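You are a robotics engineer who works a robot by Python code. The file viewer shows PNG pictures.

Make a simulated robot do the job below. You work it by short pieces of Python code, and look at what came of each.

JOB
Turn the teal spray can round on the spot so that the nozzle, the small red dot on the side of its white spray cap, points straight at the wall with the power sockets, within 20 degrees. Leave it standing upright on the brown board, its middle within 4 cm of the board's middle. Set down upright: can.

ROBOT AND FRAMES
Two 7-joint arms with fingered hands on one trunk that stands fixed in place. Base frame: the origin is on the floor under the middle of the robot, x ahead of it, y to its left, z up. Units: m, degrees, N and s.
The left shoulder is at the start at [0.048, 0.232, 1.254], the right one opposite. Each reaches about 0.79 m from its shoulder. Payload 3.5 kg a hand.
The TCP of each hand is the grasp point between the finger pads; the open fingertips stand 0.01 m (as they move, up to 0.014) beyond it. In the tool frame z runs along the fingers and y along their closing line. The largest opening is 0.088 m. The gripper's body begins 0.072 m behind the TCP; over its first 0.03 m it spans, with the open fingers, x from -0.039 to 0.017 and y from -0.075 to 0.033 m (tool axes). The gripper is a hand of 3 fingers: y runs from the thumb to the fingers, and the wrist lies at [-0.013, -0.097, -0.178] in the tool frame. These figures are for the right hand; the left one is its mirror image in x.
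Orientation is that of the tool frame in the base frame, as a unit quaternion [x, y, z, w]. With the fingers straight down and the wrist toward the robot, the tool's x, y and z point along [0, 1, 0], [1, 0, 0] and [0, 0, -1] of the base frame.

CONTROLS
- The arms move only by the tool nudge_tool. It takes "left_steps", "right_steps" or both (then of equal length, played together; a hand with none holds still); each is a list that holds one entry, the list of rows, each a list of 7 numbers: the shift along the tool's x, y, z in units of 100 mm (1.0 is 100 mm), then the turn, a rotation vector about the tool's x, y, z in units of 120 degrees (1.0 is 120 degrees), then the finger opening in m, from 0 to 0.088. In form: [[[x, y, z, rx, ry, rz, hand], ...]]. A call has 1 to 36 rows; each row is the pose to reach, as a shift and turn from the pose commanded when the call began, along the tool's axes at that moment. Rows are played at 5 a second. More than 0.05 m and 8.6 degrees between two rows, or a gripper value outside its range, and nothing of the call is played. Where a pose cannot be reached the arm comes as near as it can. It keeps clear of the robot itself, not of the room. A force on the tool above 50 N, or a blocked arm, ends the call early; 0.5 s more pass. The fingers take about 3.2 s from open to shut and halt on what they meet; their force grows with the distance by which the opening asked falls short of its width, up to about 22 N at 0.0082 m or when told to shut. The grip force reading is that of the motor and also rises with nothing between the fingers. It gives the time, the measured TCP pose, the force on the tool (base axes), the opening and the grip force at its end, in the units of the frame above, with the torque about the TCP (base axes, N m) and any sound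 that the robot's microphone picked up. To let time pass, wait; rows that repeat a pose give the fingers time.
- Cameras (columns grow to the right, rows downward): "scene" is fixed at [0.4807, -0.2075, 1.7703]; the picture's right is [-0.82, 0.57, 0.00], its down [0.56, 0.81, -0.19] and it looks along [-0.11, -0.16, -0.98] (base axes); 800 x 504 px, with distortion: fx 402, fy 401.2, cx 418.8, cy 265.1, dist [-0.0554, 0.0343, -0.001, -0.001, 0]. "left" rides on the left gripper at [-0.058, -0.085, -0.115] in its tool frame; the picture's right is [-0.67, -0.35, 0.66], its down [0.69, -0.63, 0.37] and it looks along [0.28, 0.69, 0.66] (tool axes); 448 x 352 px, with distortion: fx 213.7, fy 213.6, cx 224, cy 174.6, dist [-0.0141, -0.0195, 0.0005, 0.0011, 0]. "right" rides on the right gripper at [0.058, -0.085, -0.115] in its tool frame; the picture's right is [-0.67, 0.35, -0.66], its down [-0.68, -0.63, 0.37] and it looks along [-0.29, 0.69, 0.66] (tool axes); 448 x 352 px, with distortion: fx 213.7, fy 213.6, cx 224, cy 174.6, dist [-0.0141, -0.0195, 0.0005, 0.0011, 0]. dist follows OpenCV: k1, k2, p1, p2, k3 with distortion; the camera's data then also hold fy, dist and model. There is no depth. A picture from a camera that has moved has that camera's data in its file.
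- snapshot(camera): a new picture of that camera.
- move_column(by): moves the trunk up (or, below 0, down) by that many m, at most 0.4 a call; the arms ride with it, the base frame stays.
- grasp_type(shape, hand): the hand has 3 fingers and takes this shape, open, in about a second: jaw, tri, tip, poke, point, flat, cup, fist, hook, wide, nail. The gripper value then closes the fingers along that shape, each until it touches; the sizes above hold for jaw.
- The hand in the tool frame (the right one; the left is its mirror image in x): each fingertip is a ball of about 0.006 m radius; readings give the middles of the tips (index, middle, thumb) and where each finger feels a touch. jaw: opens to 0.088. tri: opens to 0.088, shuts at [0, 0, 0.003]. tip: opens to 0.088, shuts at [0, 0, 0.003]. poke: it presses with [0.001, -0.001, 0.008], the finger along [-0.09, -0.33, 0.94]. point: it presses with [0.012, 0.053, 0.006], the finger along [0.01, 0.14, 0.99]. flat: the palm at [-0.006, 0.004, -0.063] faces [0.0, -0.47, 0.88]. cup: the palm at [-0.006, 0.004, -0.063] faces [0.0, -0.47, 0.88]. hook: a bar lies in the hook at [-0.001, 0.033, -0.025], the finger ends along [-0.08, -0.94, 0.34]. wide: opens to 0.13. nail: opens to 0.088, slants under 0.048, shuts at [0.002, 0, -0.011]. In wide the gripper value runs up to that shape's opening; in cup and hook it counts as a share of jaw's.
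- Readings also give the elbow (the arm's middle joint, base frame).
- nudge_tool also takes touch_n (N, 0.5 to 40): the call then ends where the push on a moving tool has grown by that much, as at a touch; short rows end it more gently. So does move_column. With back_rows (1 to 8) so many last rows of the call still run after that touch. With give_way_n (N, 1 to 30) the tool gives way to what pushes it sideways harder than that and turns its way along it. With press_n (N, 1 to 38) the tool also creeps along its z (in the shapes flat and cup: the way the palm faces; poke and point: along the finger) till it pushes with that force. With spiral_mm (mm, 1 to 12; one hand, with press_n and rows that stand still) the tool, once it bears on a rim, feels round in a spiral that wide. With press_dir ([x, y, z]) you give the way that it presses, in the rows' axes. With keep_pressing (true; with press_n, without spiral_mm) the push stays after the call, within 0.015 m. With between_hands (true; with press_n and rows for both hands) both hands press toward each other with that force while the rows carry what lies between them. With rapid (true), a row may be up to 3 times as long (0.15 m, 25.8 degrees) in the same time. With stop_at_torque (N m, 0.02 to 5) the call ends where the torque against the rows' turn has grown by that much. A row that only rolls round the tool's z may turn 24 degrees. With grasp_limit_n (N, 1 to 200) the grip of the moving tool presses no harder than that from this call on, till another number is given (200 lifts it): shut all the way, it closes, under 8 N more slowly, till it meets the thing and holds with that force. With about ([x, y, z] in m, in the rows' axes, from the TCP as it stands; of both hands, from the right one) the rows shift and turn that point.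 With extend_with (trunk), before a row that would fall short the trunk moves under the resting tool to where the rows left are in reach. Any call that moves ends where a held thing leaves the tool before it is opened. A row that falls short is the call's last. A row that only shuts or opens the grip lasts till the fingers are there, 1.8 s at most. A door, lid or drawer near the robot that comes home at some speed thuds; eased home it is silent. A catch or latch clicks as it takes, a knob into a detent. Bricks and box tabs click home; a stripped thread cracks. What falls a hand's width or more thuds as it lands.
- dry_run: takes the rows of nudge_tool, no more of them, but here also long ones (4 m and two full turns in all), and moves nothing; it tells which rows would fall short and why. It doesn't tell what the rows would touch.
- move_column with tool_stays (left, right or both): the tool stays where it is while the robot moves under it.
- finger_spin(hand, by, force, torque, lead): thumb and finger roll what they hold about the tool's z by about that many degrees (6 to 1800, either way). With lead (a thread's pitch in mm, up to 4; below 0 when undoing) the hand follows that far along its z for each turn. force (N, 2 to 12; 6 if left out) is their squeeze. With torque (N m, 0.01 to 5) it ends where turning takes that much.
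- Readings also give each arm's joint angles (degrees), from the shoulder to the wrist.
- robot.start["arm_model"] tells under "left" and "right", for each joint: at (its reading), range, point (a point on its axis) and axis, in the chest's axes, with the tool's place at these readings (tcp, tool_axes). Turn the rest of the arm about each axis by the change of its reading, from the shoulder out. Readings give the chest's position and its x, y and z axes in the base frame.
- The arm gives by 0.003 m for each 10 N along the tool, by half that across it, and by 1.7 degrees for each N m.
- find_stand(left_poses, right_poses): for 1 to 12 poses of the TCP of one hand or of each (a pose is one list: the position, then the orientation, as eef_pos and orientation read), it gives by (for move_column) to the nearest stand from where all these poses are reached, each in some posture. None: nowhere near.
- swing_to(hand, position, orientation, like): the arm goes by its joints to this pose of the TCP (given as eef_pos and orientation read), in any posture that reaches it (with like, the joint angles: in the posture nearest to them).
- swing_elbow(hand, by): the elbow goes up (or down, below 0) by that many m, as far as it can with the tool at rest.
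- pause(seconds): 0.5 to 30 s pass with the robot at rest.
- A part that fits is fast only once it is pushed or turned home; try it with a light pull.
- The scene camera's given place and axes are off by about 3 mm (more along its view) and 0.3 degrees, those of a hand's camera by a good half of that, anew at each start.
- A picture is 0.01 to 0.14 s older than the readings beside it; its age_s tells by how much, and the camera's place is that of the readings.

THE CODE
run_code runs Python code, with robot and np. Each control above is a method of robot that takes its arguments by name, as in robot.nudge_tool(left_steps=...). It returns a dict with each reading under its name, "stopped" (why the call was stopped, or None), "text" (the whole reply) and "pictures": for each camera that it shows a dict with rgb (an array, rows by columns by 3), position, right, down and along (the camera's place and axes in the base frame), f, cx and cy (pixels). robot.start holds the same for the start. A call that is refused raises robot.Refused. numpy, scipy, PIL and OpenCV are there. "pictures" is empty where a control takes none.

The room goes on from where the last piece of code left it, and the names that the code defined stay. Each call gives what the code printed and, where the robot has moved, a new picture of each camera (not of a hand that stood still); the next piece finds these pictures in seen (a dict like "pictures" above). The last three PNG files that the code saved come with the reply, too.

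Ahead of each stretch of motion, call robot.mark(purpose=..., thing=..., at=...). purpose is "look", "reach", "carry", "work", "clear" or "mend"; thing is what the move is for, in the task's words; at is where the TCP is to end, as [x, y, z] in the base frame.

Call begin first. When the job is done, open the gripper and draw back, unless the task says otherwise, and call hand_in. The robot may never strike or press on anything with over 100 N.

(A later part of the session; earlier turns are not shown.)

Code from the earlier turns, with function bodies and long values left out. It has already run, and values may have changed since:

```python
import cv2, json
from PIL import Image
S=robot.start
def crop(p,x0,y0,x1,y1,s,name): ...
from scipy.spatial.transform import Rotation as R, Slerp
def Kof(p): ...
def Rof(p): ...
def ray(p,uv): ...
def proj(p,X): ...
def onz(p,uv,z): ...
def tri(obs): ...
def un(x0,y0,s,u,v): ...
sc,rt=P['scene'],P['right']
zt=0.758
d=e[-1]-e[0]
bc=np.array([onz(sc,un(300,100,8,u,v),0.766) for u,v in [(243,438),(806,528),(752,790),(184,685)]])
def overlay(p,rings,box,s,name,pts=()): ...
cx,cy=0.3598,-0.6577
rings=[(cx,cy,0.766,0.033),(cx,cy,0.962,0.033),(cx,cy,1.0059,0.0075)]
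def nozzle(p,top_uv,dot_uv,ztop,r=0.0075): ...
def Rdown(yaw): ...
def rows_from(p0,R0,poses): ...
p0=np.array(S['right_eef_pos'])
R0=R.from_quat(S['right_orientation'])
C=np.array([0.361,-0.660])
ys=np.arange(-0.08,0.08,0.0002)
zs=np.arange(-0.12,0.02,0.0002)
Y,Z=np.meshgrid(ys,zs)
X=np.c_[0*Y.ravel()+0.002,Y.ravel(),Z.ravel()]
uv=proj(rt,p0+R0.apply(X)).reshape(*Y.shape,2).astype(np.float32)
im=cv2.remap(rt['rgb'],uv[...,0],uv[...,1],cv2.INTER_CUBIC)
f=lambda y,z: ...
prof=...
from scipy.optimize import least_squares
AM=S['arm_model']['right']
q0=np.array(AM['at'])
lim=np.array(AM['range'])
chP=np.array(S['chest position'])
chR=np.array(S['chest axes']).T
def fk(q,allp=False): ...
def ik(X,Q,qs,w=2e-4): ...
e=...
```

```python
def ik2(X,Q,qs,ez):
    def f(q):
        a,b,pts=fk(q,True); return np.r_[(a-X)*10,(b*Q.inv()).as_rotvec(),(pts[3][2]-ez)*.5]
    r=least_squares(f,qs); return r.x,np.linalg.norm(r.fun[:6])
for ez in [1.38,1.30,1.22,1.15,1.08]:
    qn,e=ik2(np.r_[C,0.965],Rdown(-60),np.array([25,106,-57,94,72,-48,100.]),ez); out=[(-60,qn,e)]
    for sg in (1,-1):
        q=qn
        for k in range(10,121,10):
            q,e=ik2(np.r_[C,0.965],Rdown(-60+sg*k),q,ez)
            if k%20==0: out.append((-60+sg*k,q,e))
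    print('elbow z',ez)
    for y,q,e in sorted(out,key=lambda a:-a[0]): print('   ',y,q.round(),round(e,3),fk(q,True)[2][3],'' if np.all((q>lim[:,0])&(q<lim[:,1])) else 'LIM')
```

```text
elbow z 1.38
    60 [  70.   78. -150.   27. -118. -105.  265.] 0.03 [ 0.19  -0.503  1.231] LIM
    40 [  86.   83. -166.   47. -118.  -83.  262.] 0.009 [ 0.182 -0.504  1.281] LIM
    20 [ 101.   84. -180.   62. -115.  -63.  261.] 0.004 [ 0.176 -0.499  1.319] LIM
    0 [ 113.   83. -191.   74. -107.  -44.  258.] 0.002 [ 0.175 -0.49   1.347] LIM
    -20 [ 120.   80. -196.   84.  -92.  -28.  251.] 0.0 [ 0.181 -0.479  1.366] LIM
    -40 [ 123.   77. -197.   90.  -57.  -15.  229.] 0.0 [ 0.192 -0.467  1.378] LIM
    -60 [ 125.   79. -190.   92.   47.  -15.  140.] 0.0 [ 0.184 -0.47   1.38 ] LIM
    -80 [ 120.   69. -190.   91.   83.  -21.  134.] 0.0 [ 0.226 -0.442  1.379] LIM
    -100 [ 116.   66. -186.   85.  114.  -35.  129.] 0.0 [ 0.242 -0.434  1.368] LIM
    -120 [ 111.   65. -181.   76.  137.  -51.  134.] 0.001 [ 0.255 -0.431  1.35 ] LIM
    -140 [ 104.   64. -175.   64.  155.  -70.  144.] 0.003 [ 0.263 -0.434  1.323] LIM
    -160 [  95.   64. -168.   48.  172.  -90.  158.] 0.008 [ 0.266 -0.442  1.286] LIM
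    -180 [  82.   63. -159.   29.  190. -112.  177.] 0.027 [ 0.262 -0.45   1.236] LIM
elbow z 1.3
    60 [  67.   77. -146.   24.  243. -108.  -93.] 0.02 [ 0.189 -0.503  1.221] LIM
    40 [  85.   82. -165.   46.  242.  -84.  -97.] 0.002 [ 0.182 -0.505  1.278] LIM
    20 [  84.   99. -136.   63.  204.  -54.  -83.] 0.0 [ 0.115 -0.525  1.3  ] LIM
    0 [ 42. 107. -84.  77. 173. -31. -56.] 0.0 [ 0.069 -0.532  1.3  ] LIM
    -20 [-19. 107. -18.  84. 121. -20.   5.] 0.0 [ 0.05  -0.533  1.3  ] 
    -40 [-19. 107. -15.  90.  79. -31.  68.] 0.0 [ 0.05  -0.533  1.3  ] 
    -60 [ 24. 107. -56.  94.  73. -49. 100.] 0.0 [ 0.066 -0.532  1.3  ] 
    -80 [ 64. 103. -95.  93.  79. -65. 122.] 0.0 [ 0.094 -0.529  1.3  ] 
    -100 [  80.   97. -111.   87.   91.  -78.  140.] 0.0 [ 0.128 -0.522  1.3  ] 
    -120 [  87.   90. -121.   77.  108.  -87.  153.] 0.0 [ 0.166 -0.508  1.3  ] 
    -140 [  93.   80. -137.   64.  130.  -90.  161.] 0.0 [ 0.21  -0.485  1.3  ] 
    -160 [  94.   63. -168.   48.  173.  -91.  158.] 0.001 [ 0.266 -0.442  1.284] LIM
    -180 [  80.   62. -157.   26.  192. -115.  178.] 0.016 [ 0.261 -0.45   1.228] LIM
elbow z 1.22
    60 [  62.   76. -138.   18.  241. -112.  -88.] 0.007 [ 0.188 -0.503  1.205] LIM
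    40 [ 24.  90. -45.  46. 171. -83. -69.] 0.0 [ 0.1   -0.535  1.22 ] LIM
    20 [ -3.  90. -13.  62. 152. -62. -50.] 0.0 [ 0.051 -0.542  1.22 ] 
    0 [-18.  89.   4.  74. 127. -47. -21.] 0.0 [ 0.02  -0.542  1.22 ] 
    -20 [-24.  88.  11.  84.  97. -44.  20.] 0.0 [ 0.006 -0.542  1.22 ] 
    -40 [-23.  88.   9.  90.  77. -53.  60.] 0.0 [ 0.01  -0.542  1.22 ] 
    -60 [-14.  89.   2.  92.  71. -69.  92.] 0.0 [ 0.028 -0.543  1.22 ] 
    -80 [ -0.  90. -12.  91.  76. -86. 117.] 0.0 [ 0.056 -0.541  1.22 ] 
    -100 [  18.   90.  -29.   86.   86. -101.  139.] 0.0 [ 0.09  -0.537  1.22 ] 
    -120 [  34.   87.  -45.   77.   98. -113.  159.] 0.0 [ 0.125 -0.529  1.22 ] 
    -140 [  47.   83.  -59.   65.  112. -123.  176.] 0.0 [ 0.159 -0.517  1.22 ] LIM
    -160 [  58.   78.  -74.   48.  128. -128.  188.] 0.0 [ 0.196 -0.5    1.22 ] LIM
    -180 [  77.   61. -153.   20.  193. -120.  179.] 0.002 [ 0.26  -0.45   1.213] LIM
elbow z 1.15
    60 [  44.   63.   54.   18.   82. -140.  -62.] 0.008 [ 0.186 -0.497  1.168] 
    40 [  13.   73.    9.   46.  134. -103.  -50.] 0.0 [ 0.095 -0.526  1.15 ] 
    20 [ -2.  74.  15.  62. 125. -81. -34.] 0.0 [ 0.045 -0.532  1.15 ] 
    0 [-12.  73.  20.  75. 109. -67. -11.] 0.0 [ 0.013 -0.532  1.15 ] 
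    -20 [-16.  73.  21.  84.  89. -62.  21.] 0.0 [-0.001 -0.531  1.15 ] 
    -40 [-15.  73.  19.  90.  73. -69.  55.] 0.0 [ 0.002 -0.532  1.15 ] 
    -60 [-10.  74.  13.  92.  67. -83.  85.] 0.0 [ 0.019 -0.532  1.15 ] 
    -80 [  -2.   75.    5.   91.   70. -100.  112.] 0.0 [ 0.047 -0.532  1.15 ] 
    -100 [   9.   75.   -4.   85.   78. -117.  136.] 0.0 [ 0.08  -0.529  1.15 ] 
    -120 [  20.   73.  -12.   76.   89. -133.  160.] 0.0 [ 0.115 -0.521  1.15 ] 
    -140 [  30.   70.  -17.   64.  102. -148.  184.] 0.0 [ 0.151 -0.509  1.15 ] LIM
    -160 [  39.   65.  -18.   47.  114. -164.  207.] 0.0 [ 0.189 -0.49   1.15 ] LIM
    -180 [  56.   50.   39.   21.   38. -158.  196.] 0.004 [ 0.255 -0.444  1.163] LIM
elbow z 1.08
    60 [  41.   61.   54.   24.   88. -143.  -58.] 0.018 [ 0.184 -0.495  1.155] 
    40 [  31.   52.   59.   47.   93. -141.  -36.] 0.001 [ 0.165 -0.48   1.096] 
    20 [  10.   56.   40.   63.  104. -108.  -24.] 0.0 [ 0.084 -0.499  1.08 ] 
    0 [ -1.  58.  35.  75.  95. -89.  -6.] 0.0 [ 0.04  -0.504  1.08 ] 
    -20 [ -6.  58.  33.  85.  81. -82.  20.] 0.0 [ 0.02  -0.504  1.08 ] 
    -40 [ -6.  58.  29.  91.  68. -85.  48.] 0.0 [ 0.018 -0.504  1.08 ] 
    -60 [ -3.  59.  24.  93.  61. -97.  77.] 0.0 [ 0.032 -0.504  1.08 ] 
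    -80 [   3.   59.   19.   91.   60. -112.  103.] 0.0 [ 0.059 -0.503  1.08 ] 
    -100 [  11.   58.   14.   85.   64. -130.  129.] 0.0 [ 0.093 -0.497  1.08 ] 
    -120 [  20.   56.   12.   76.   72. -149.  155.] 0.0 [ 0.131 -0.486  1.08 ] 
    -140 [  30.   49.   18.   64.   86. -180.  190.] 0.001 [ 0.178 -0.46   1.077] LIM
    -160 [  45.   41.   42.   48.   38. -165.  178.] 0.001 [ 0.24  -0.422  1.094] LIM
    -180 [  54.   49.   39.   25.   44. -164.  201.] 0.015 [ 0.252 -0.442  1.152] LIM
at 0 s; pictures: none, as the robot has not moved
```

```python
def Qg(yaw,th=10): return Rdown(yaw)*R.from_euler('y',-th,degrees=True)
print('can up in tool',Qg(0).inv().apply([0,0,1]))
qn=np.array([-14,89,2,92,71,-69,92.])
for ez in (1.27,1.22,1.17):
    print(ez)
    for ys in (range(-40,71,10),range(-50,-141,-10)):
        q=qn
        for y in ys:
            q,e=ik2(np.r_[C,0.965],Qg(y),q,ez)
            if y>=40 or y<=-110: print('   ',y,q.round(),round(e,3))
q1,e=ik2(np.r_[C,1.05],Qg(57),np.array([20,85,-10,45,150,-95,-60.]),1.22); print(q1.round(),e)
tips=np.array(S['right_fingertips'])
for s in np.linspace(0,1,11):
    X,Q,pts=fk(q0+(q1-q0)*s,True); T=X+Q.apply(tips)
    print(round(s,1),X,Q.apply([0,0,1]),'yaw',np.degrees(np.arctan2(*Q.apply([0,1,0])[[1,0]])).round(),'tip z',T[:,2].min().round(3),'d',np.linalg.norm(T[:,:2]-C,axis=1).min().round(3),'elbow',pts[3])
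```

```text
can up in tool [-0.174  0.    -0.985]
1.27
    40 [ 33. 101. -71.  62. 185. -60. -90.] 0.0
    50 [  57.   97. -102.   54.  197.  -72. -100.] 0.0
    60 [  78.   86. -146.   44.  229.  -87. -112.] 0.0
    70 [  73.   80. -153.   33.  244. -103. -113.] 0.004
    -110 [ 69.  89. -95.  73. 106. -98. 141.] 0.0
    -120 [  74.   86. -103.   66.  115. -101.  146.] 0.0
    -130 [  79.   81. -113.   59.  126. -103.  150.] 0.0
    -140 [  84.   75. -129.   50.  141. -102.  151.] 0.0
1.22
    40 [ -1.  90. -15.  61. 157. -67. -73.] 0.0
    50 [ 12.  91. -30.  53. 166. -78. -82.] 0.0
    60 [ 27.  89. -49.  44. 176. -89. -90.] 0.0
    70 [  47.   86.  -80.   33.  193. -101.  -99.] 0.0
    -110 [  40.   86.  -51.   72.  100. -115.  144.] 0.0
    -120 [  46.   84.  -58.   66.  107. -119.  152.] 0.0
    -130 [  52.   81.  -65.   59.  114. -123.  159.] 0.0
    -140 [  58.   78.  -72.   50.  122. -126.  165.] 0.0
1.17
    40 [ -3.  79.   7.  61. 137. -80. -60.] 0.0
    50 [  5.  79.   1.  53. 143. -90. -68.] 0.0
    60 [  15.   78.   -5.   43.  148. -102.  -75.] 0.0
    70 [  27.   75.   -9.   31.  148. -117.  -80.] 0.0
    -110 [  27.   77.  -23.   72.   92. -129.  145.] 0.0
    -120 [  32.   75.  -27.   65.   98. -136.  156.] 0.0
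    -130 [  37.   73.  -30.   58.  104. -142.  165.] 0.0
    -140 [  42.   71.  -32.   49.  109. -147.  174.] 0.0
[  11.   88.   -3.   50.  156. -103.  -65.] 8.817783583777339e-08
0.0 [ 0.306 -0.431  1.065] [ 0.001  0.001 -1.   ] yaw 0.0 tip z 1.062 d 0.22 elbow [ 0.026 -0.429  1.464]
0.1 [ 0.365 -0.487  1.089] [ 0.15  -0.211 -0.966] yaw 2.0 tip z 1.081 d 0.173 elbow [ 0.033 -0.45   1.446]
0.2 [ 0.403 -0.545  1.114] [ 0.197 -0.409 -0.891] yaw 2.0 tip z 1.103 d 0.112 elbow [ 0.039 -0.469  1.425]
0.3 [ 0.42  -0.6    1.133] [ 0.14  -0.559 -0.817] yaw -1.0 tip z 1.124 d 0.061 elbow [ 0.046 -0.486  1.403]
0.4 [ 0.419 -0.645  1.14 ] [ 0.014 -0.634 -0.773] yaw -4.0 tip z 1.136 d 0.02 elbow [ 0.052 -0.501  1.38 ]
0.5 [ 0.406 -0.676  1.135] [-0.128 -0.634 -0.763] yaw -6.0 tip z 1.126 d 0.012 elbow [ 0.058 -0.513  1.355]
0.6 [ 0.389 -0.691  1.12 ] [-0.236 -0.578 -0.781] yaw -3.0 tip z 1.103 d 0.036 elbow [ 0.063 -0.523  1.329]
0.7 [ 0.374 -0.693  1.099] [-0.277 -0.492 -0.825] yaw 7.0 tip z 1.077 d 0.051 elbow [ 0.068 -0.531  1.303]
0.8 [ 0.364 -0.685  1.079] [-0.232 -0.387 -0.892] yaw 24.0 tip z 1.058 d 0.042 elbow [ 0.072 -0.536  1.275]
0.9 [ 0.36  -0.673  1.062] [-0.091 -0.256 -0.962] yaw 42.0 tip z 1.048 d 0.038 elbow [ 0.076 -0.539  1.248]
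1.0 [ 0.361 -0.66   1.05 ] [ 0.146 -0.095 -0.985] yaw 57.0 tip z 1.048 d 0.049 elbow [ 0.079 -0.539  1.22 ]
at 0 s; pictures: none, as the robot has not moved
```

```python
Y0=52
pre=np.r_[C,1.045]
q1,e=ik2(pre,Qg(Y0),q1,1.22); print(q1.round())
robot.mark(purpose='reach',thing='teal spray can',at=[float(C[0]),float(C[1]),0.953])
r=robot.swing_to(hand='right',position=pre.tolist(),orientation=Qg(Y0).as_quat().tolist(),like=q1.tolist())
print(r['text'])
```

```text
[  5.  88.   1.  54. 154. -96. -63.]
clock: 3.6
left_eef_pos: [0.5584, -0.0528, 1.0933]
left_orientation: [0.708, 0.706, 0.0, -0.002]
left_force: [-0.2, 0.2, -0.1]
left_wrist_torque: [0.02, 0.03, 0.02]
left_grip_width: 0.0875
left_grip_force: 0.1
left_shape: jaw
left_fingertips: [[-0.0045, 0.0487, 0.002], [0.0099, 0.0498, 0.0034], [-0.0002, -0.0494, 0.0017]]
left_joint angles: [120.9, 22.9, -110.1, 78.1, -110.5, 64.1, -112.1]
left_elbow: [0.3222, 0.1895, 1.3758]
right_eef_pos: [0.3607, -0.6597, 1.0445]
right_orientation: [0.325, 0.942, -0.028, 0.081]
right_force: [0.3, 0.1, -0.1]
right_wrist_torque: [0.01, -0.04, 0.0]
right_grip_width: 0.0875
right_grip_force: 0.1
right_shape: jaw
right_fingertips: [[0.0056, 0.0488, 0.0015], [-0.0093, 0.0501, 0.0031], [-0.0006, -0.0494, 0.0012]]
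right_joint angles: [2.5, 89.0, 3.3, 55.8, 153.7, -96.2, -62.5]
right_elbow: [0.0631, -0.541, 1.2226]
trunk travel left (down, up): [-0.304, 0.151]
chest position: [-0.0077, -0.0028, 1.2273]
chest axes: [[0.9979, 0.0002, -0.0649], [0.0, 1.0, 0.0024], [0.0649, -0.0024, 0.9979]]
at 4 s; pictures: scene, right
```

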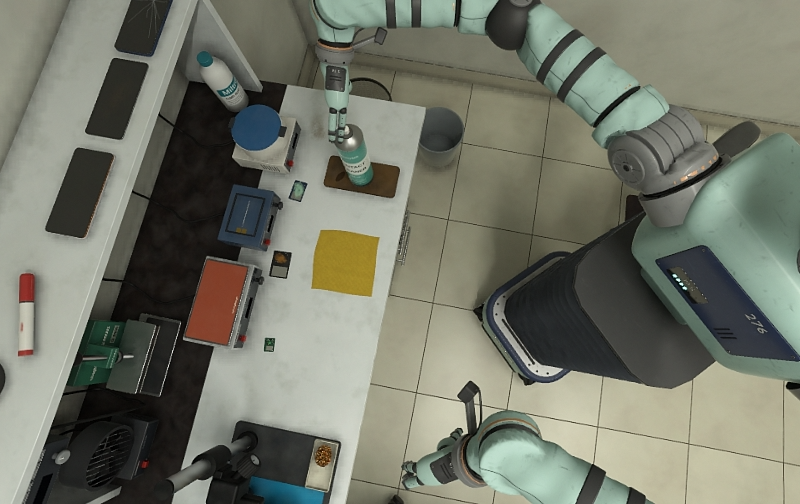

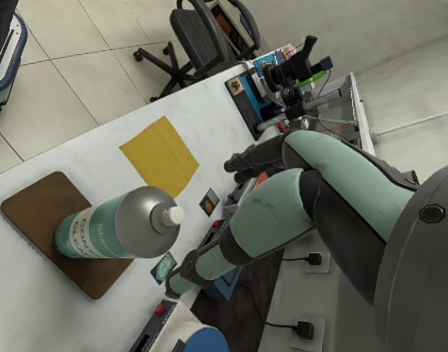

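```python
rt2=seen['right']; sc2=seen['scene']
crop(rt2,150,195,195,235,22,'a.png')
cx,cy=C
rings=[(cx,cy,0.768,0.033),(cx,cy,0.964,0.033),(cx,cy,1.004,0.0075)]
overlay(rt2,rings,(40,170,200,280),8,'b.png')
```

```text
at 4 s; pictures: a.png, b.png
```

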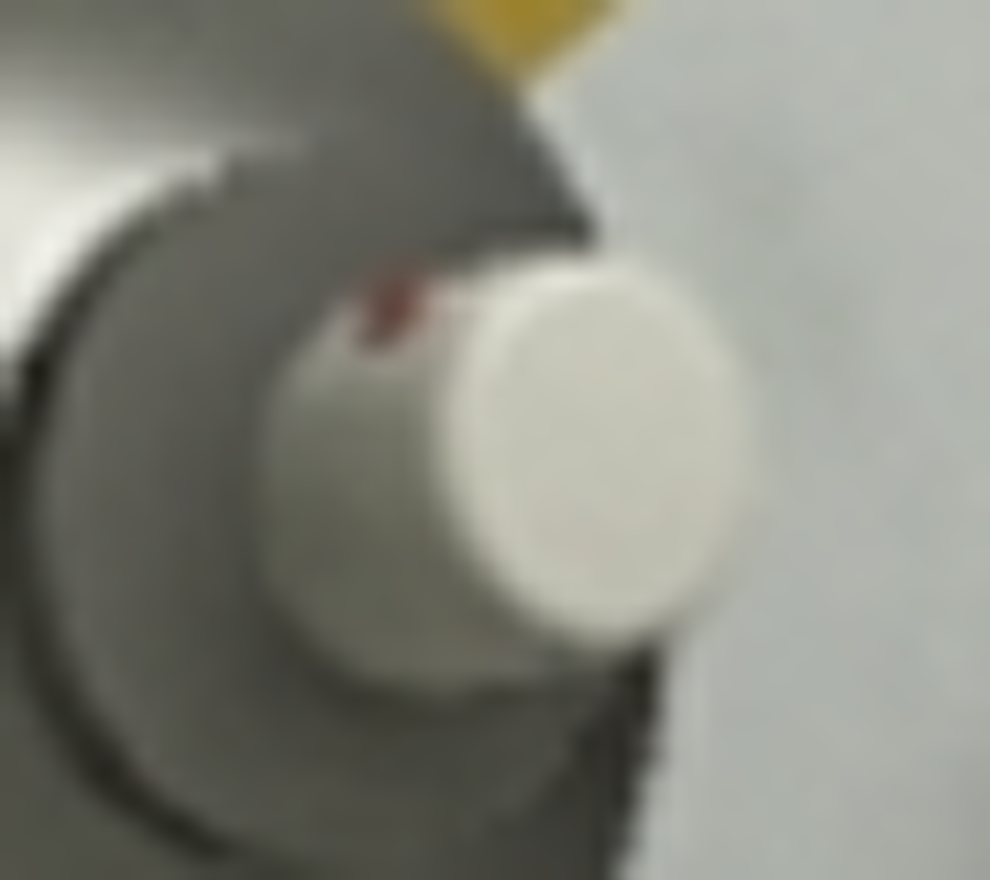

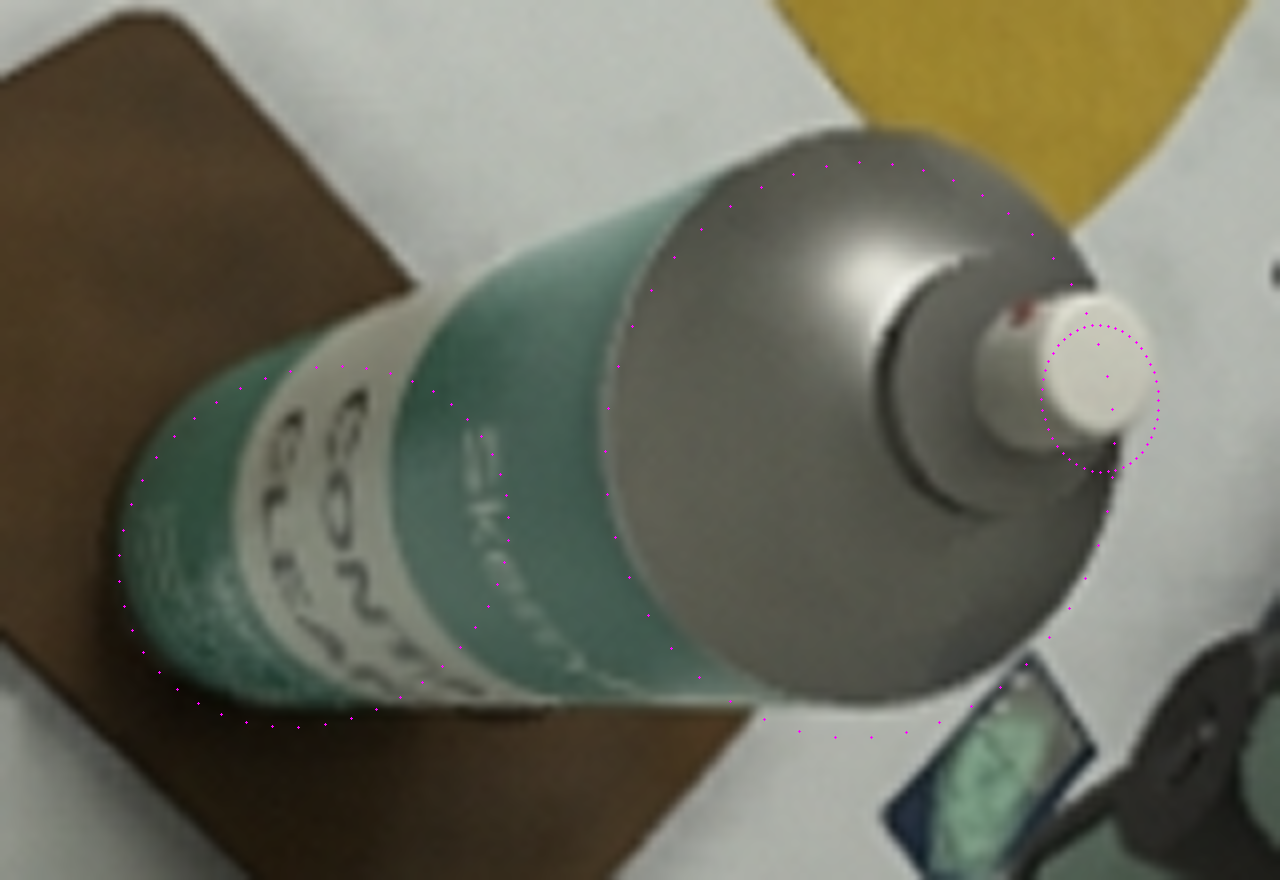

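```python
np.set_printoptions(precision=4)
top2=un(150,195,22,597,452); top1=un(295,283,28,585,425)
print(tri([(rt,top1),(rt2,top2)]),tri([(rt,top1),(rt2,top2),(sc,un(300,100,8,361,229))]))
dot=tri([(rt,un(295,283,28,408,483)),(rt2,un(150,195,22,392,312))]); print(dot)
print(nozzle(rt2,top2,un(150,195,22,392,312),1.004))
# check camera mount against known finger tips
pp=np.array(r['right_eef_pos']);RR=R.from_quat(r['right_orientation'])
overlay(rt2,[],(150,140,270,310),6,'a.png',pts=pp+RR.apply(tips))
C=tri([(rt,top1),(rt2,top2)])[0][:2]
poses=[([*C,1.0],Qg(Y0),0.088),([*C,0.954],Qg(Y0),0.088)]+[([*C,0.962],Qg(Y0-k),0.088) for k in list(range(8,179,8))+[179]]
d=robot.dry_run(right_steps=[rows_from(pre,Qg(Y0),poses)]);print(d['text'])
```

```text
(array([ 0.3608, -0.6565,  1.0044]), [0.0007, 0.0007]) (array([ 0.3595, -0.6572,  1.006 ]), [0.0021, 0.0007, 0.0022])
(array([ 0.3553, -0.6509,  0.9989]), [0.0006, 0.0006])
(array([ 0.3603, -0.6566,  1.004 ]), array([ 0.3557, -0.6506,  0.9974]), np.float64(127.78456727905795))
every row is in reach
right fingertips at the last pose, as now bent (base frame): [[0.335, -0.698, 0.959], [0.323, -0.691, 0.961], [0.391, -0.616, 0.961]]
at 4 s; pictures: scene, a.png
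```

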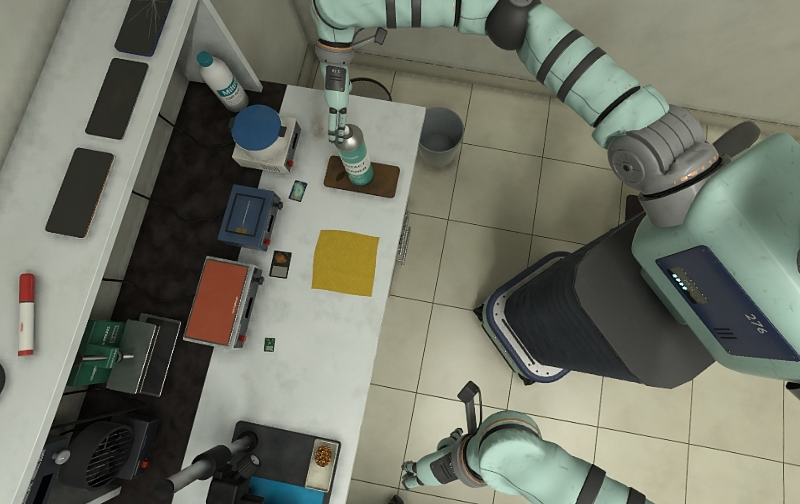

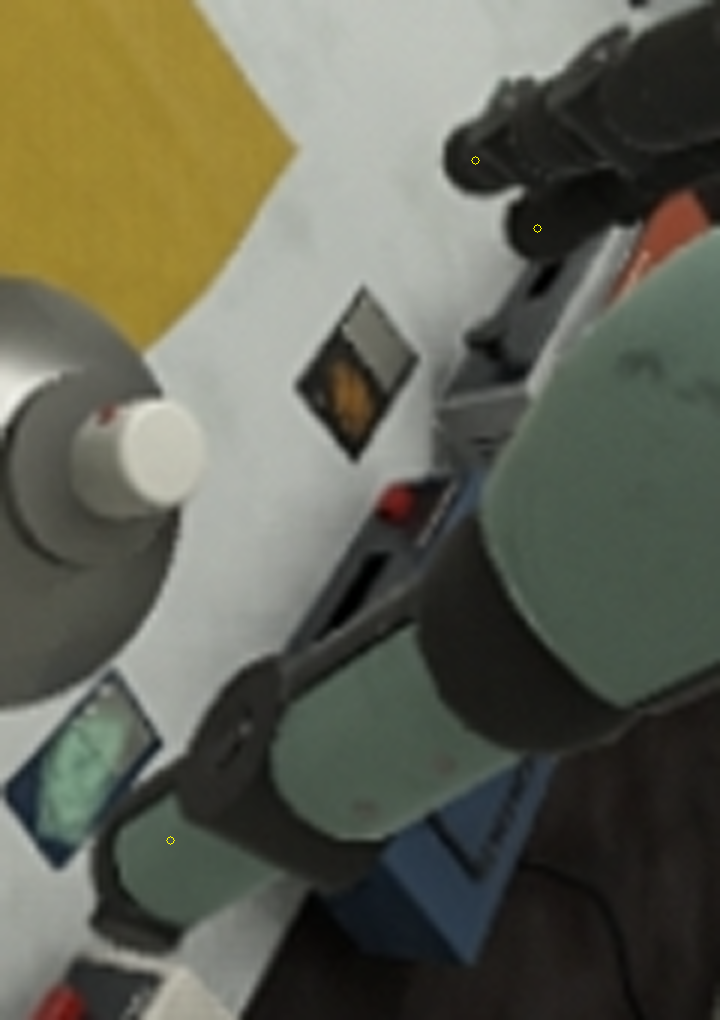

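```python
C=np.array([0.3604,-0.6565])
cur=[pre.copy(),Qg(Y0)]
def show(r):
    print('\n'.join(l for l in r['text'].split('\n') if not l.startswith(('left_','chest','trunk'))), '\nstopped:',r['stopped'])
def go(poses,**kw):
    r=robot.nudge_tool(right_steps=[rows_from(cur[0],cur[1],poses)],**kw)
    if r['stopped'] is None: cur[0]=np.array(poses[-1][0],float);cur[1]=poses[-1][1]
    else: cur[0]=np.array(r['right_eef_pos']);cur[1]=R.from_quat(r['right_orientation'])
    show(r); return r
G=np.r_[C,0.954]
robot.mark(purpose='reach',thing='teal spray can',at=G.tolist())
r=go([(np.r_[C,z],Qg(Y0),0.088) for z in (1.025,1.005,0.985,0.968,0.954)],touch_n=2.5)
```

```text
clock: 7.8
right_eef_pos: [0.3593, -0.6551, 0.9549]
right_orientation: [0.325, 0.942, -0.029, 0.079]
right_force: [-0.6, 0.5, 0.0]
right_wrist_torque: [-0.03, 0.0, 0.0]
right_grip_width: 0.0875
right_grip_force: 0.0
right_shape: jaw
right_fingertips: [[0.0056, 0.0488, 0.0015], [-0.0093, 0.0501, 0.0031], [-0.0006, -0.0494, 0.0012]]
right_joint angles: [4.2, 75.1, 7.9, 54.5, 138.5, -94.0, -66.5]
right_elbow: [0.0625, -0.5315, 1.1543]
right joints allow a turn about the tool's z of: [60.0, -50.0] 
stopped: None
at 8 s; pictures: scene, right
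```

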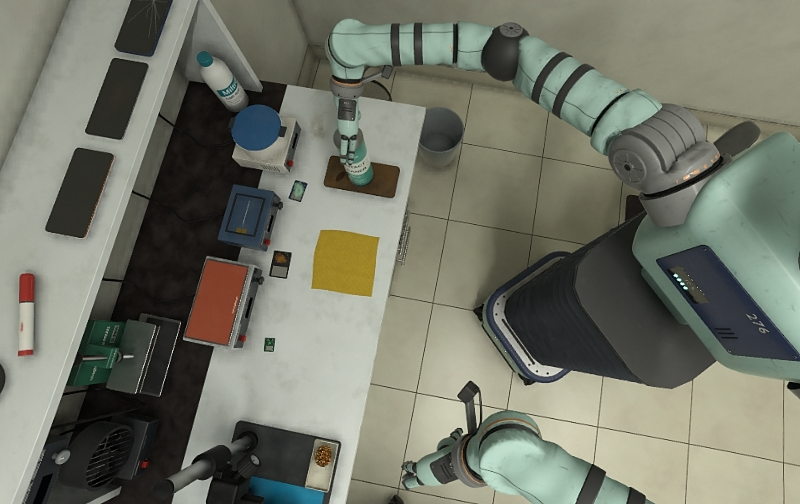

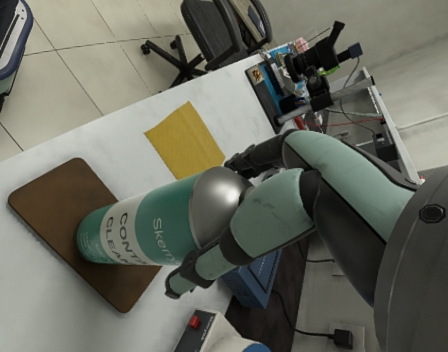

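```python
rt3=seen['right']
cx,cy=C
rings=[(cx,cy,0.768,0.033),(cx,cy,0.964,0.033),(cx,cy,1.004,0.0075)]
overlay(rt3,rings,(60,140,300,310),5,'a.png')
s=robot.snapshot(camera='right'); print(s['text'])
pp=np.array(r['right_eef_pos']);RR=R.from_quat(r['right_orientation'])
print(RR.inv().apply(np.r_[C,0.952]-pp))
```

```text
taken
[-0.0012 -0.0004  0.0032]
at 8 s; pictures: a.png
```

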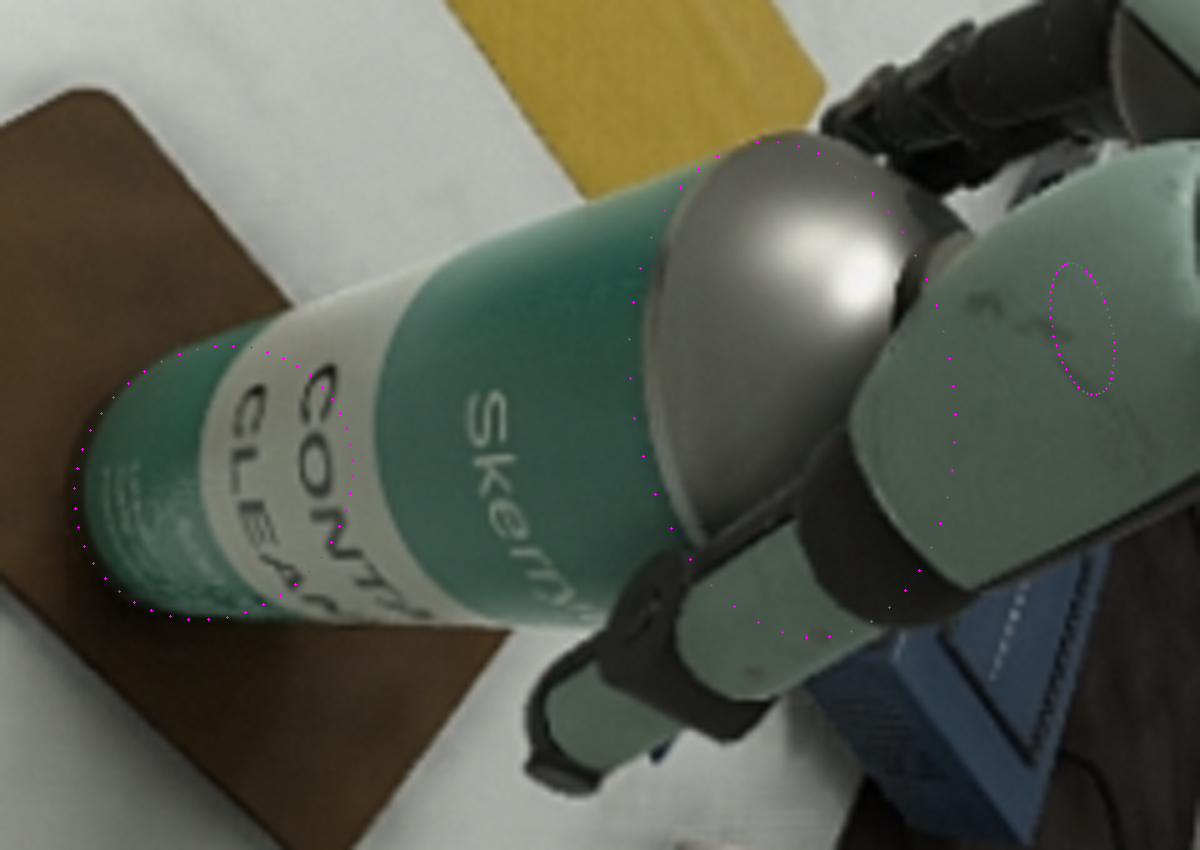

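```python
r=go([(G,Qg(Y0),0.054)])
```

```text
clock: 9.8
right_eef_pos: [0.3607, -0.6551, 0.956]
right_orientation: [0.325, 0.942, -0.029, 0.079]
right_force: [-0.6, -0.2, -0.1]
right_mean force: [-0.56, -0.43, -0.08]
right_wrist_torque: [-0.1, 0.03, 0.0]
right_grip_width: 0.0623
right_grip_force: 21.5
right_shape: jaw
right_fingertips: [[0.0043, 0.0367, 0.0044], [-0.0095, 0.036, 0.0033], [-0.0003, -0.0349, 0.003]]
right_touch: [[0.0041, 0.0328, 0.0036], [-0.0086, 0.033, 0.0028], [-0.0002, -0.0319, 0.0025]]
right_joint angles: [4.5, 75.1, 7.7, 54.3, 138.4, -94.1, -66.4]
right_elbow: [0.0663, -0.5321, 1.1529]
right joints allow a turn about the tool's z of: [60.0, -40.0] 
stopped: None
at 10 s; pictures: scene, right
```

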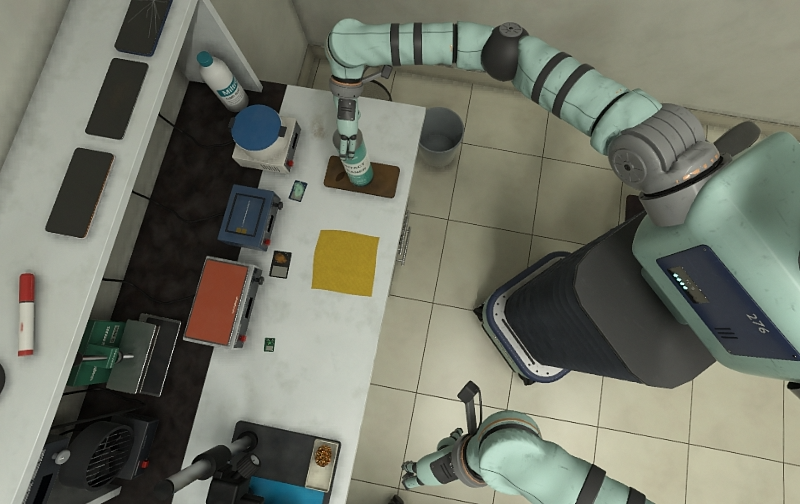

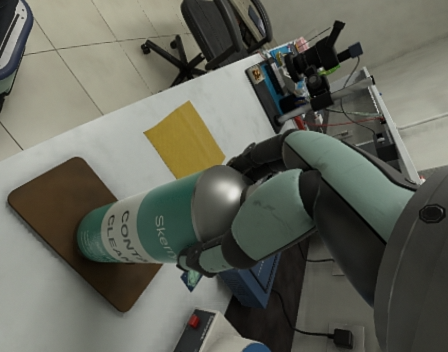

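```python
rt4=seen['right']
st=np.array([0,0,2,4,6]+[7.75]*20+[6,4,2.]); ang=np.cumsum(st)*179/st.sum()
zs=[0.004,0.009,0.013]+[0.014]*(len(ang)-3)
poses=[(G+[0,0,z],Qg(Y0-a),0.054) for z,a in zip(zs,ang)]
d=robot.dry_run(right_steps=[rows_from(cur[0],cur[1],poses+[(G,Qg(Y0-179),0.054)])]);print(d['text'])
if d['text'].startswith('every row'):
    robot.mark(purpose='work',thing='teal spray can',at=(G+[0,0,0.014]).tolist())
    r=go(poses)
```

```text
every row is in reach
right fingertips at the last pose, as now bent (base frame): [[0.342, -0.688, 0.949], [0.331, -0.679, 0.953], [0.381, -0.628, 0.951]]
clock: 15.7
right_eef_pos: [0.3613, -0.6576, 0.9685]
right_orientation: [0.945, -0.315, -0.085, -0.029]
right_force: [0.4, 0.7, -4.7]
right_wrist_torque: [0.01, -0.02, 0.0]
right_grip_width: 0.0622
right_grip_force: 22.2
right_shape: jaw
right_fingertips: [[0.0043, 0.0367, 0.0044], [-0.0084, 0.0371, 0.0031], [-0.0003, -0.0349, 0.003]]
right_touch: [[0.0047, 0.0336, 0.0037], [-0.0068, 0.0329, 0.0027], [-0.0002, -0.0325, 0.003]]
right_joint angles: [36.1, 76.9, -33.7, 63.7, 107.3, -139.3, 164.9]
right_elbow: [0.1548, -0.5135, 1.1825]
right joints allow a turn about the tool's z of: [10.0, -170.0] 
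stopped: None
at 16 s; pictures: scene, right
```

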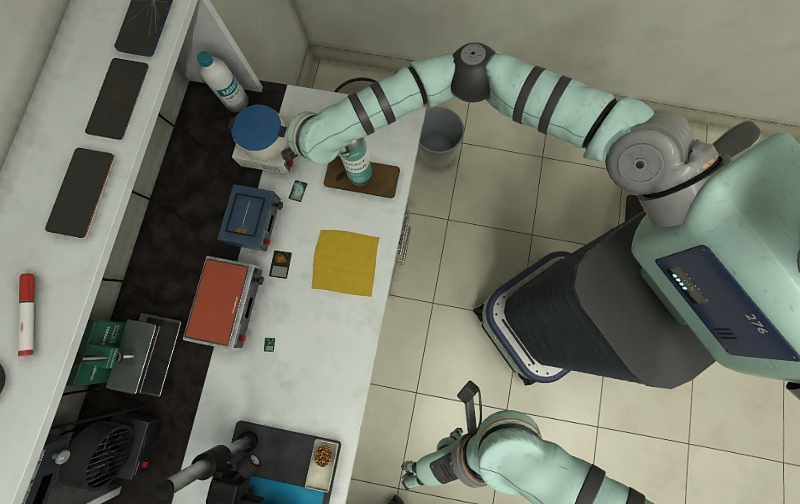

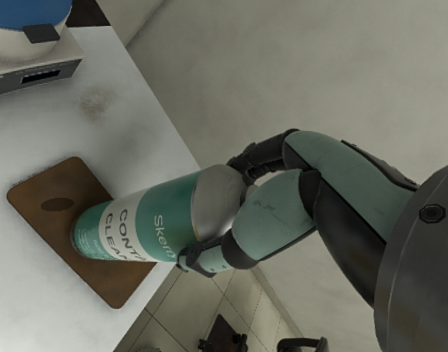

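```python
rt5=seen['right']
pp=np.array(r['right_eef_pos'])
rings=[(cx,cy,0.770,0.033),(cx,cy,0.966,0.033)]
overlay(rt4,rings,(60,140,300,310),5,'a.png')
c2=pp[:2]+(np.array([0.3607,-0.6551])-C)
rings=[(*c2,0.770+0.0125,0.033),(*c2,0.966+0.0125,0.033)]
overlay(rt5,rings,(60,140,300,310),5,'b.png')
```

```text
at 16 s; pictures: a.png, b.png
```

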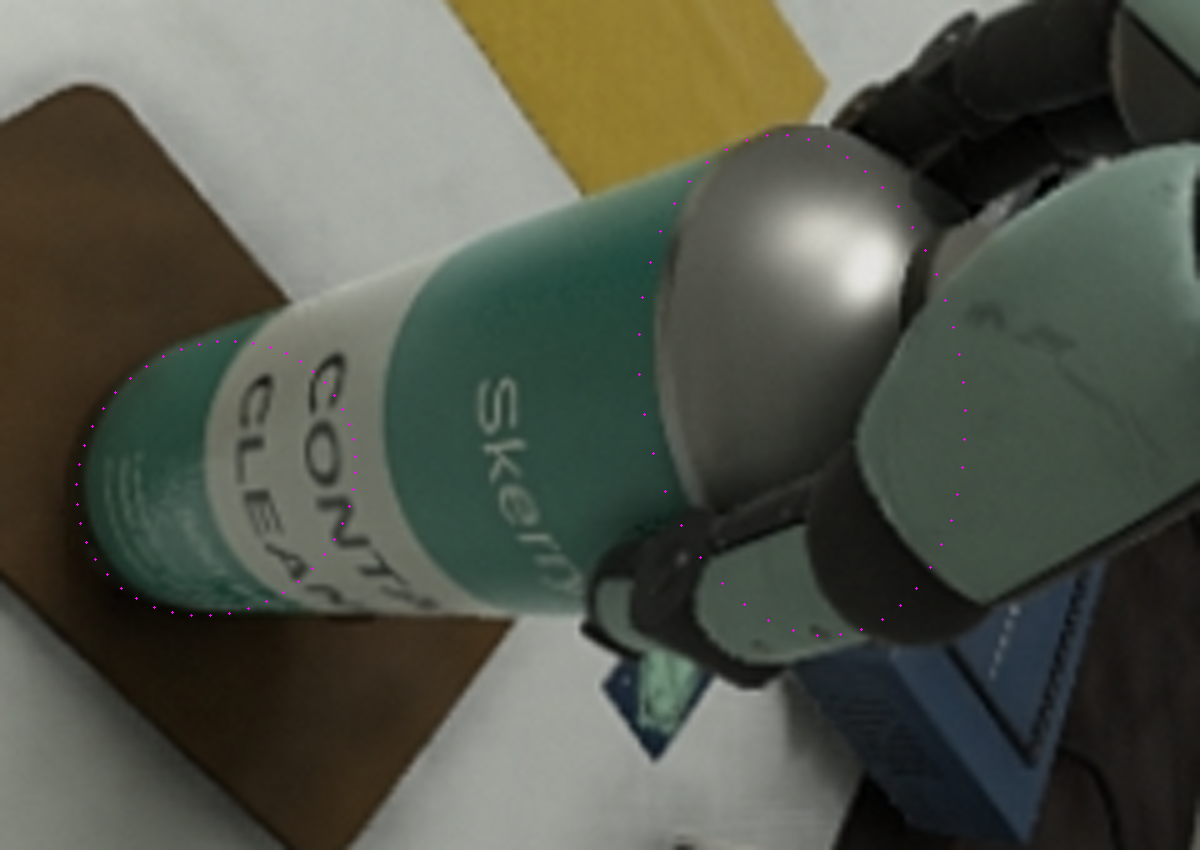

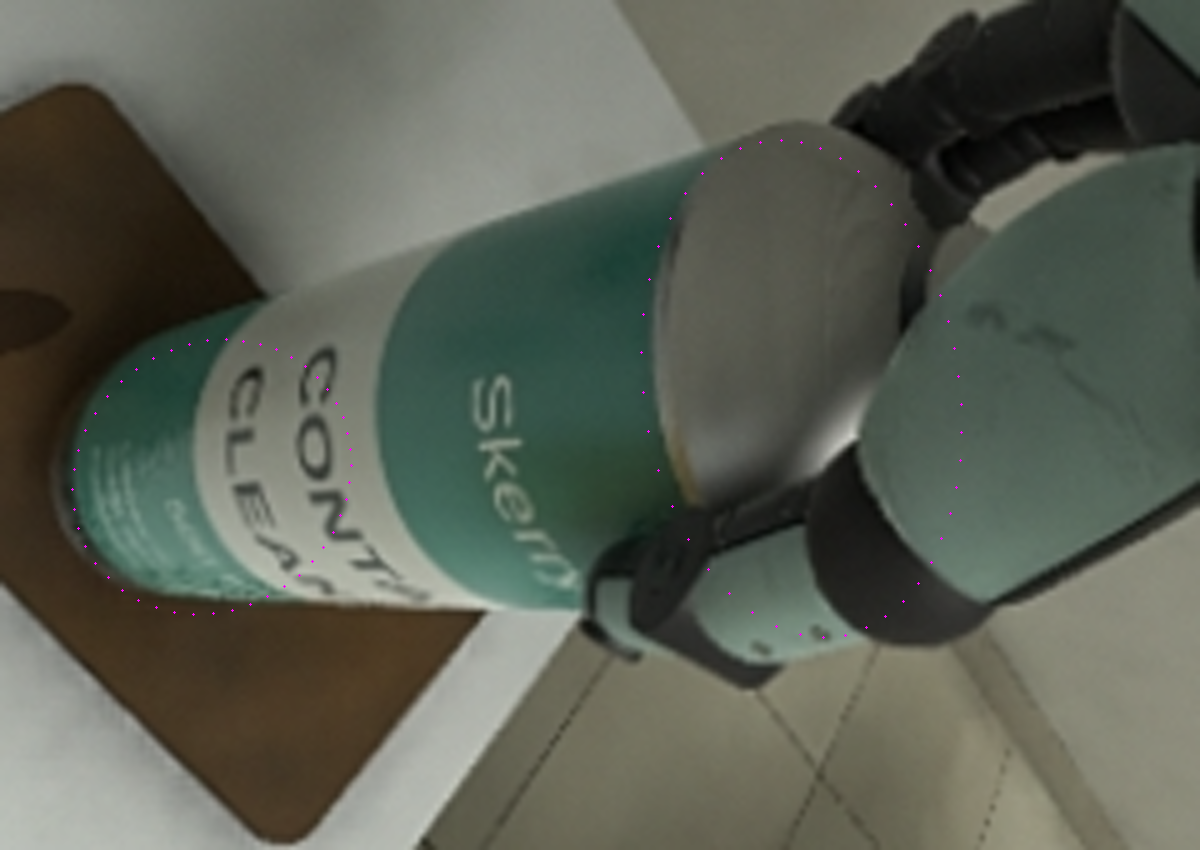

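```python
Q1=Qg(Y0-179)
robot.mark(purpose='carry',thing='teal spray can',at=G.tolist())
r=go([(G+[0,0,z],Q1,0.054) for z in (0.010,0.006,0.004,0.002,0.0005,-0.001,-0.002)],touch_n=4)
```

```text
clock: 17.6
right_eef_pos: [0.3606, -0.6582, 0.9547]
right_orientation: [0.945, -0.315, -0.084, -0.028]
right_force: [-0.5, -0.5, -3.4]
right_wrist_torque: [0.0, -0.01, 0.01]
right_grip_width: 0.0621
right_grip_force: 22.0
right_shape: jaw
right_fingertips: [[0.0043, 0.0367, 0.0044], [-0.0084, 0.0371, 0.0031], [0.0012, -0.0348, 0.0033]]
right_touch: [[0.0049, 0.033, 0.0037], [-0.0071, 0.0332, 0.0029], [0.0007, -0.0311, 0.0021]]
right_joint angles: [35.3, 75.7, -33.6, 62.7, 104.7, -137.0, 163.2]
right_elbow: [0.1575, -0.5107, 1.1734]
right joints allow a turn about the tool's z of: [10.0, -160.0]
stopped in row 7 (right hand): the force on the tool changed by as much as was asked; the commanded pose now lies on the row's line, as far along as the tool got 
stopped: stopped in row 7 (right hand): the force on the tool changed by as much as was asked; the commanded pose now lies on the row's line, as far along as the tool got
at 18 s; pictures: scene, right
```

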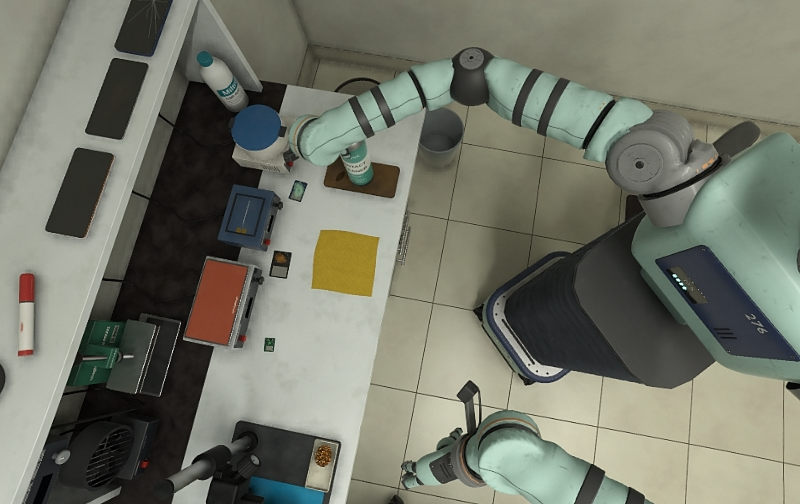

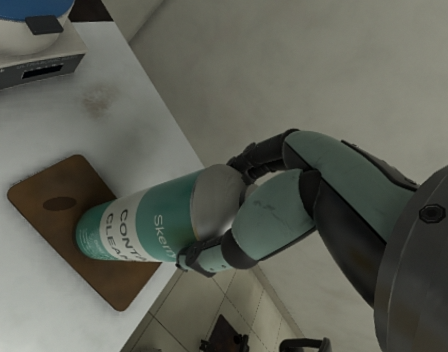

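```python
p,Q=cur[0].copy(),cur[1]
poses=[(p+[0,0,-0.001],Q,0.054),(p+[0,0,-0.001],Q,0.088)]+[(p+[0,0,z],Q,0.088) for z in (0.008,0.025,0.05,0.078,0.10,0.115)]
d=robot.dry_run(right_steps=[rows_from(p,Q,poses)]);print(d['text'])
if d['text'].startswith('every row'):
    robot.mark(purpose='clear',thing='teal spray can',at=poses[-1][0].tolist())
    r=go(poses)
```

```text
every row is in reach
right fingertips at the last pose, as now bent (base frame): [[0.342, -0.687, 1.065], [0.331, -0.681, 1.068], [0.382, -0.628, 1.067]]
clock: 21.1
right_eef_pos: [0.3587, -0.6567, 1.0697]
right_orientation: [0.945, -0.315, -0.084, -0.028]
right_force: [0.5, -0.9, -0.9]
right_wrist_torque: [0.04, 0.01, -0.02]
right_grip_width: 0.0819
right_grip_force: 0.2
right_shape: jaw
right_fingertips: [[0.0051, 0.0492, 0.0019], [-0.0089, 0.0502, 0.0033], [-0.0002, -0.0493, 0.0008]]
right_joint angles: [56.6, 89.6, -57.2, 67.6, 125.5, -143.5, 167.7]
right_elbow: [0.1518, -0.5211, 1.2665]
right joints allow a turn about the tool's z of: [0.0, -130.0] 
stopped: None
at 21 s; pictures: scene, right
```

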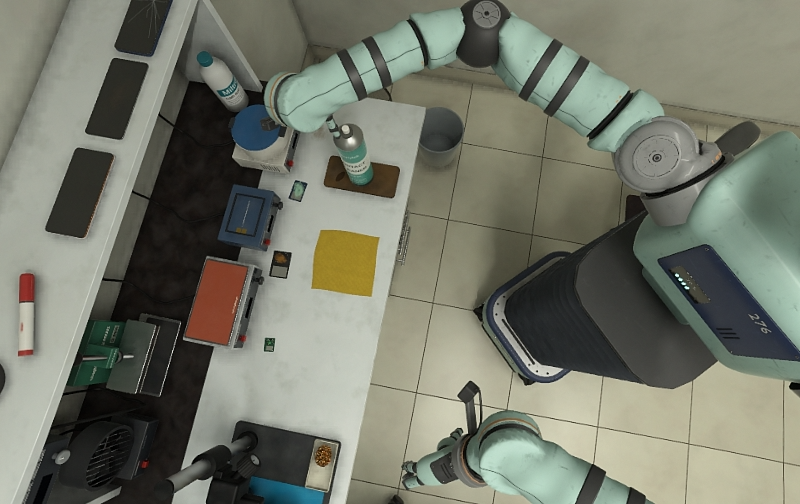

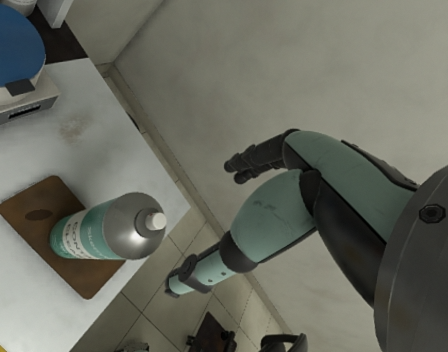

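```python
rt6=robot.snapshot(camera='right')['pictures']['right']; sc6=seen['scene']
crop(rt6,138,205,174,237,26,'a.png'); crop(sc6,300,100,440,220,8,'b.png')
```

```text
at 23 s; pictures: a.png, b.png
```

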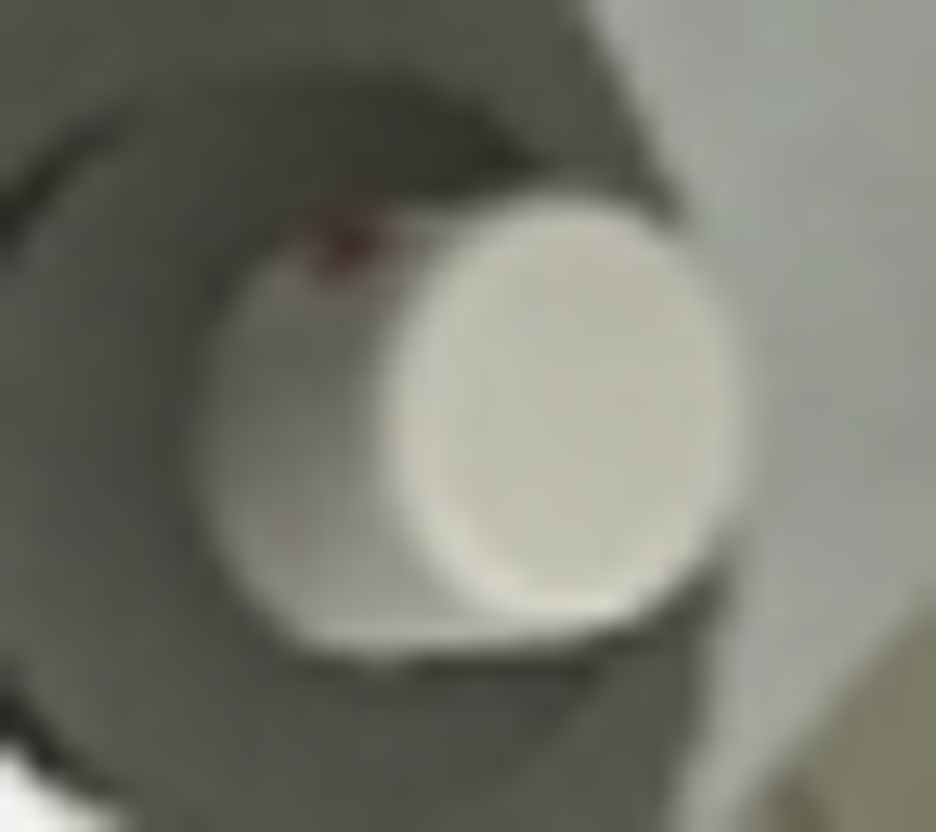

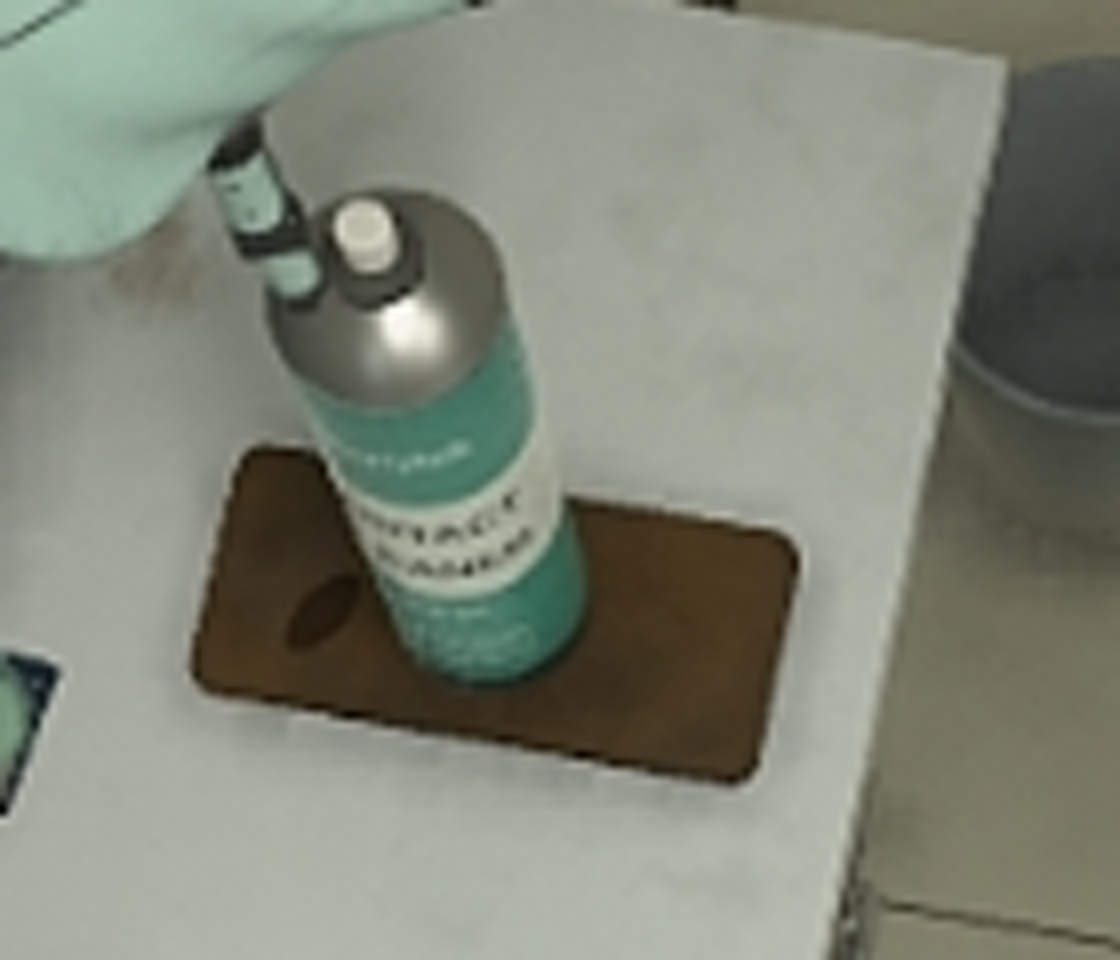

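```python
t=un(138,205,26,565,410);dd=un(138,205,26,345,243)
c=onz(rt6,t,1.0044);X=onz(rt6,dd,0.9989)
print(c,X,np.degrees(np.arctan2(X[1]-c[1],X[0]-c[0])),nozzle(rt6,t,dd,1.0044,0.0078)[2],np.linalg.norm(c[:2]-bc.mean(0)[:2]))
```

```text
[ 0.3623 -0.661   1.0044] [ 0.3678 -0.667   0.9989] -47.566245572762504 -52.041638626144525 0.005932782021646317
at 23 s; pictures: none, as the robot has not moved
```

Request:
hand_in()

```text
Handed in.
```

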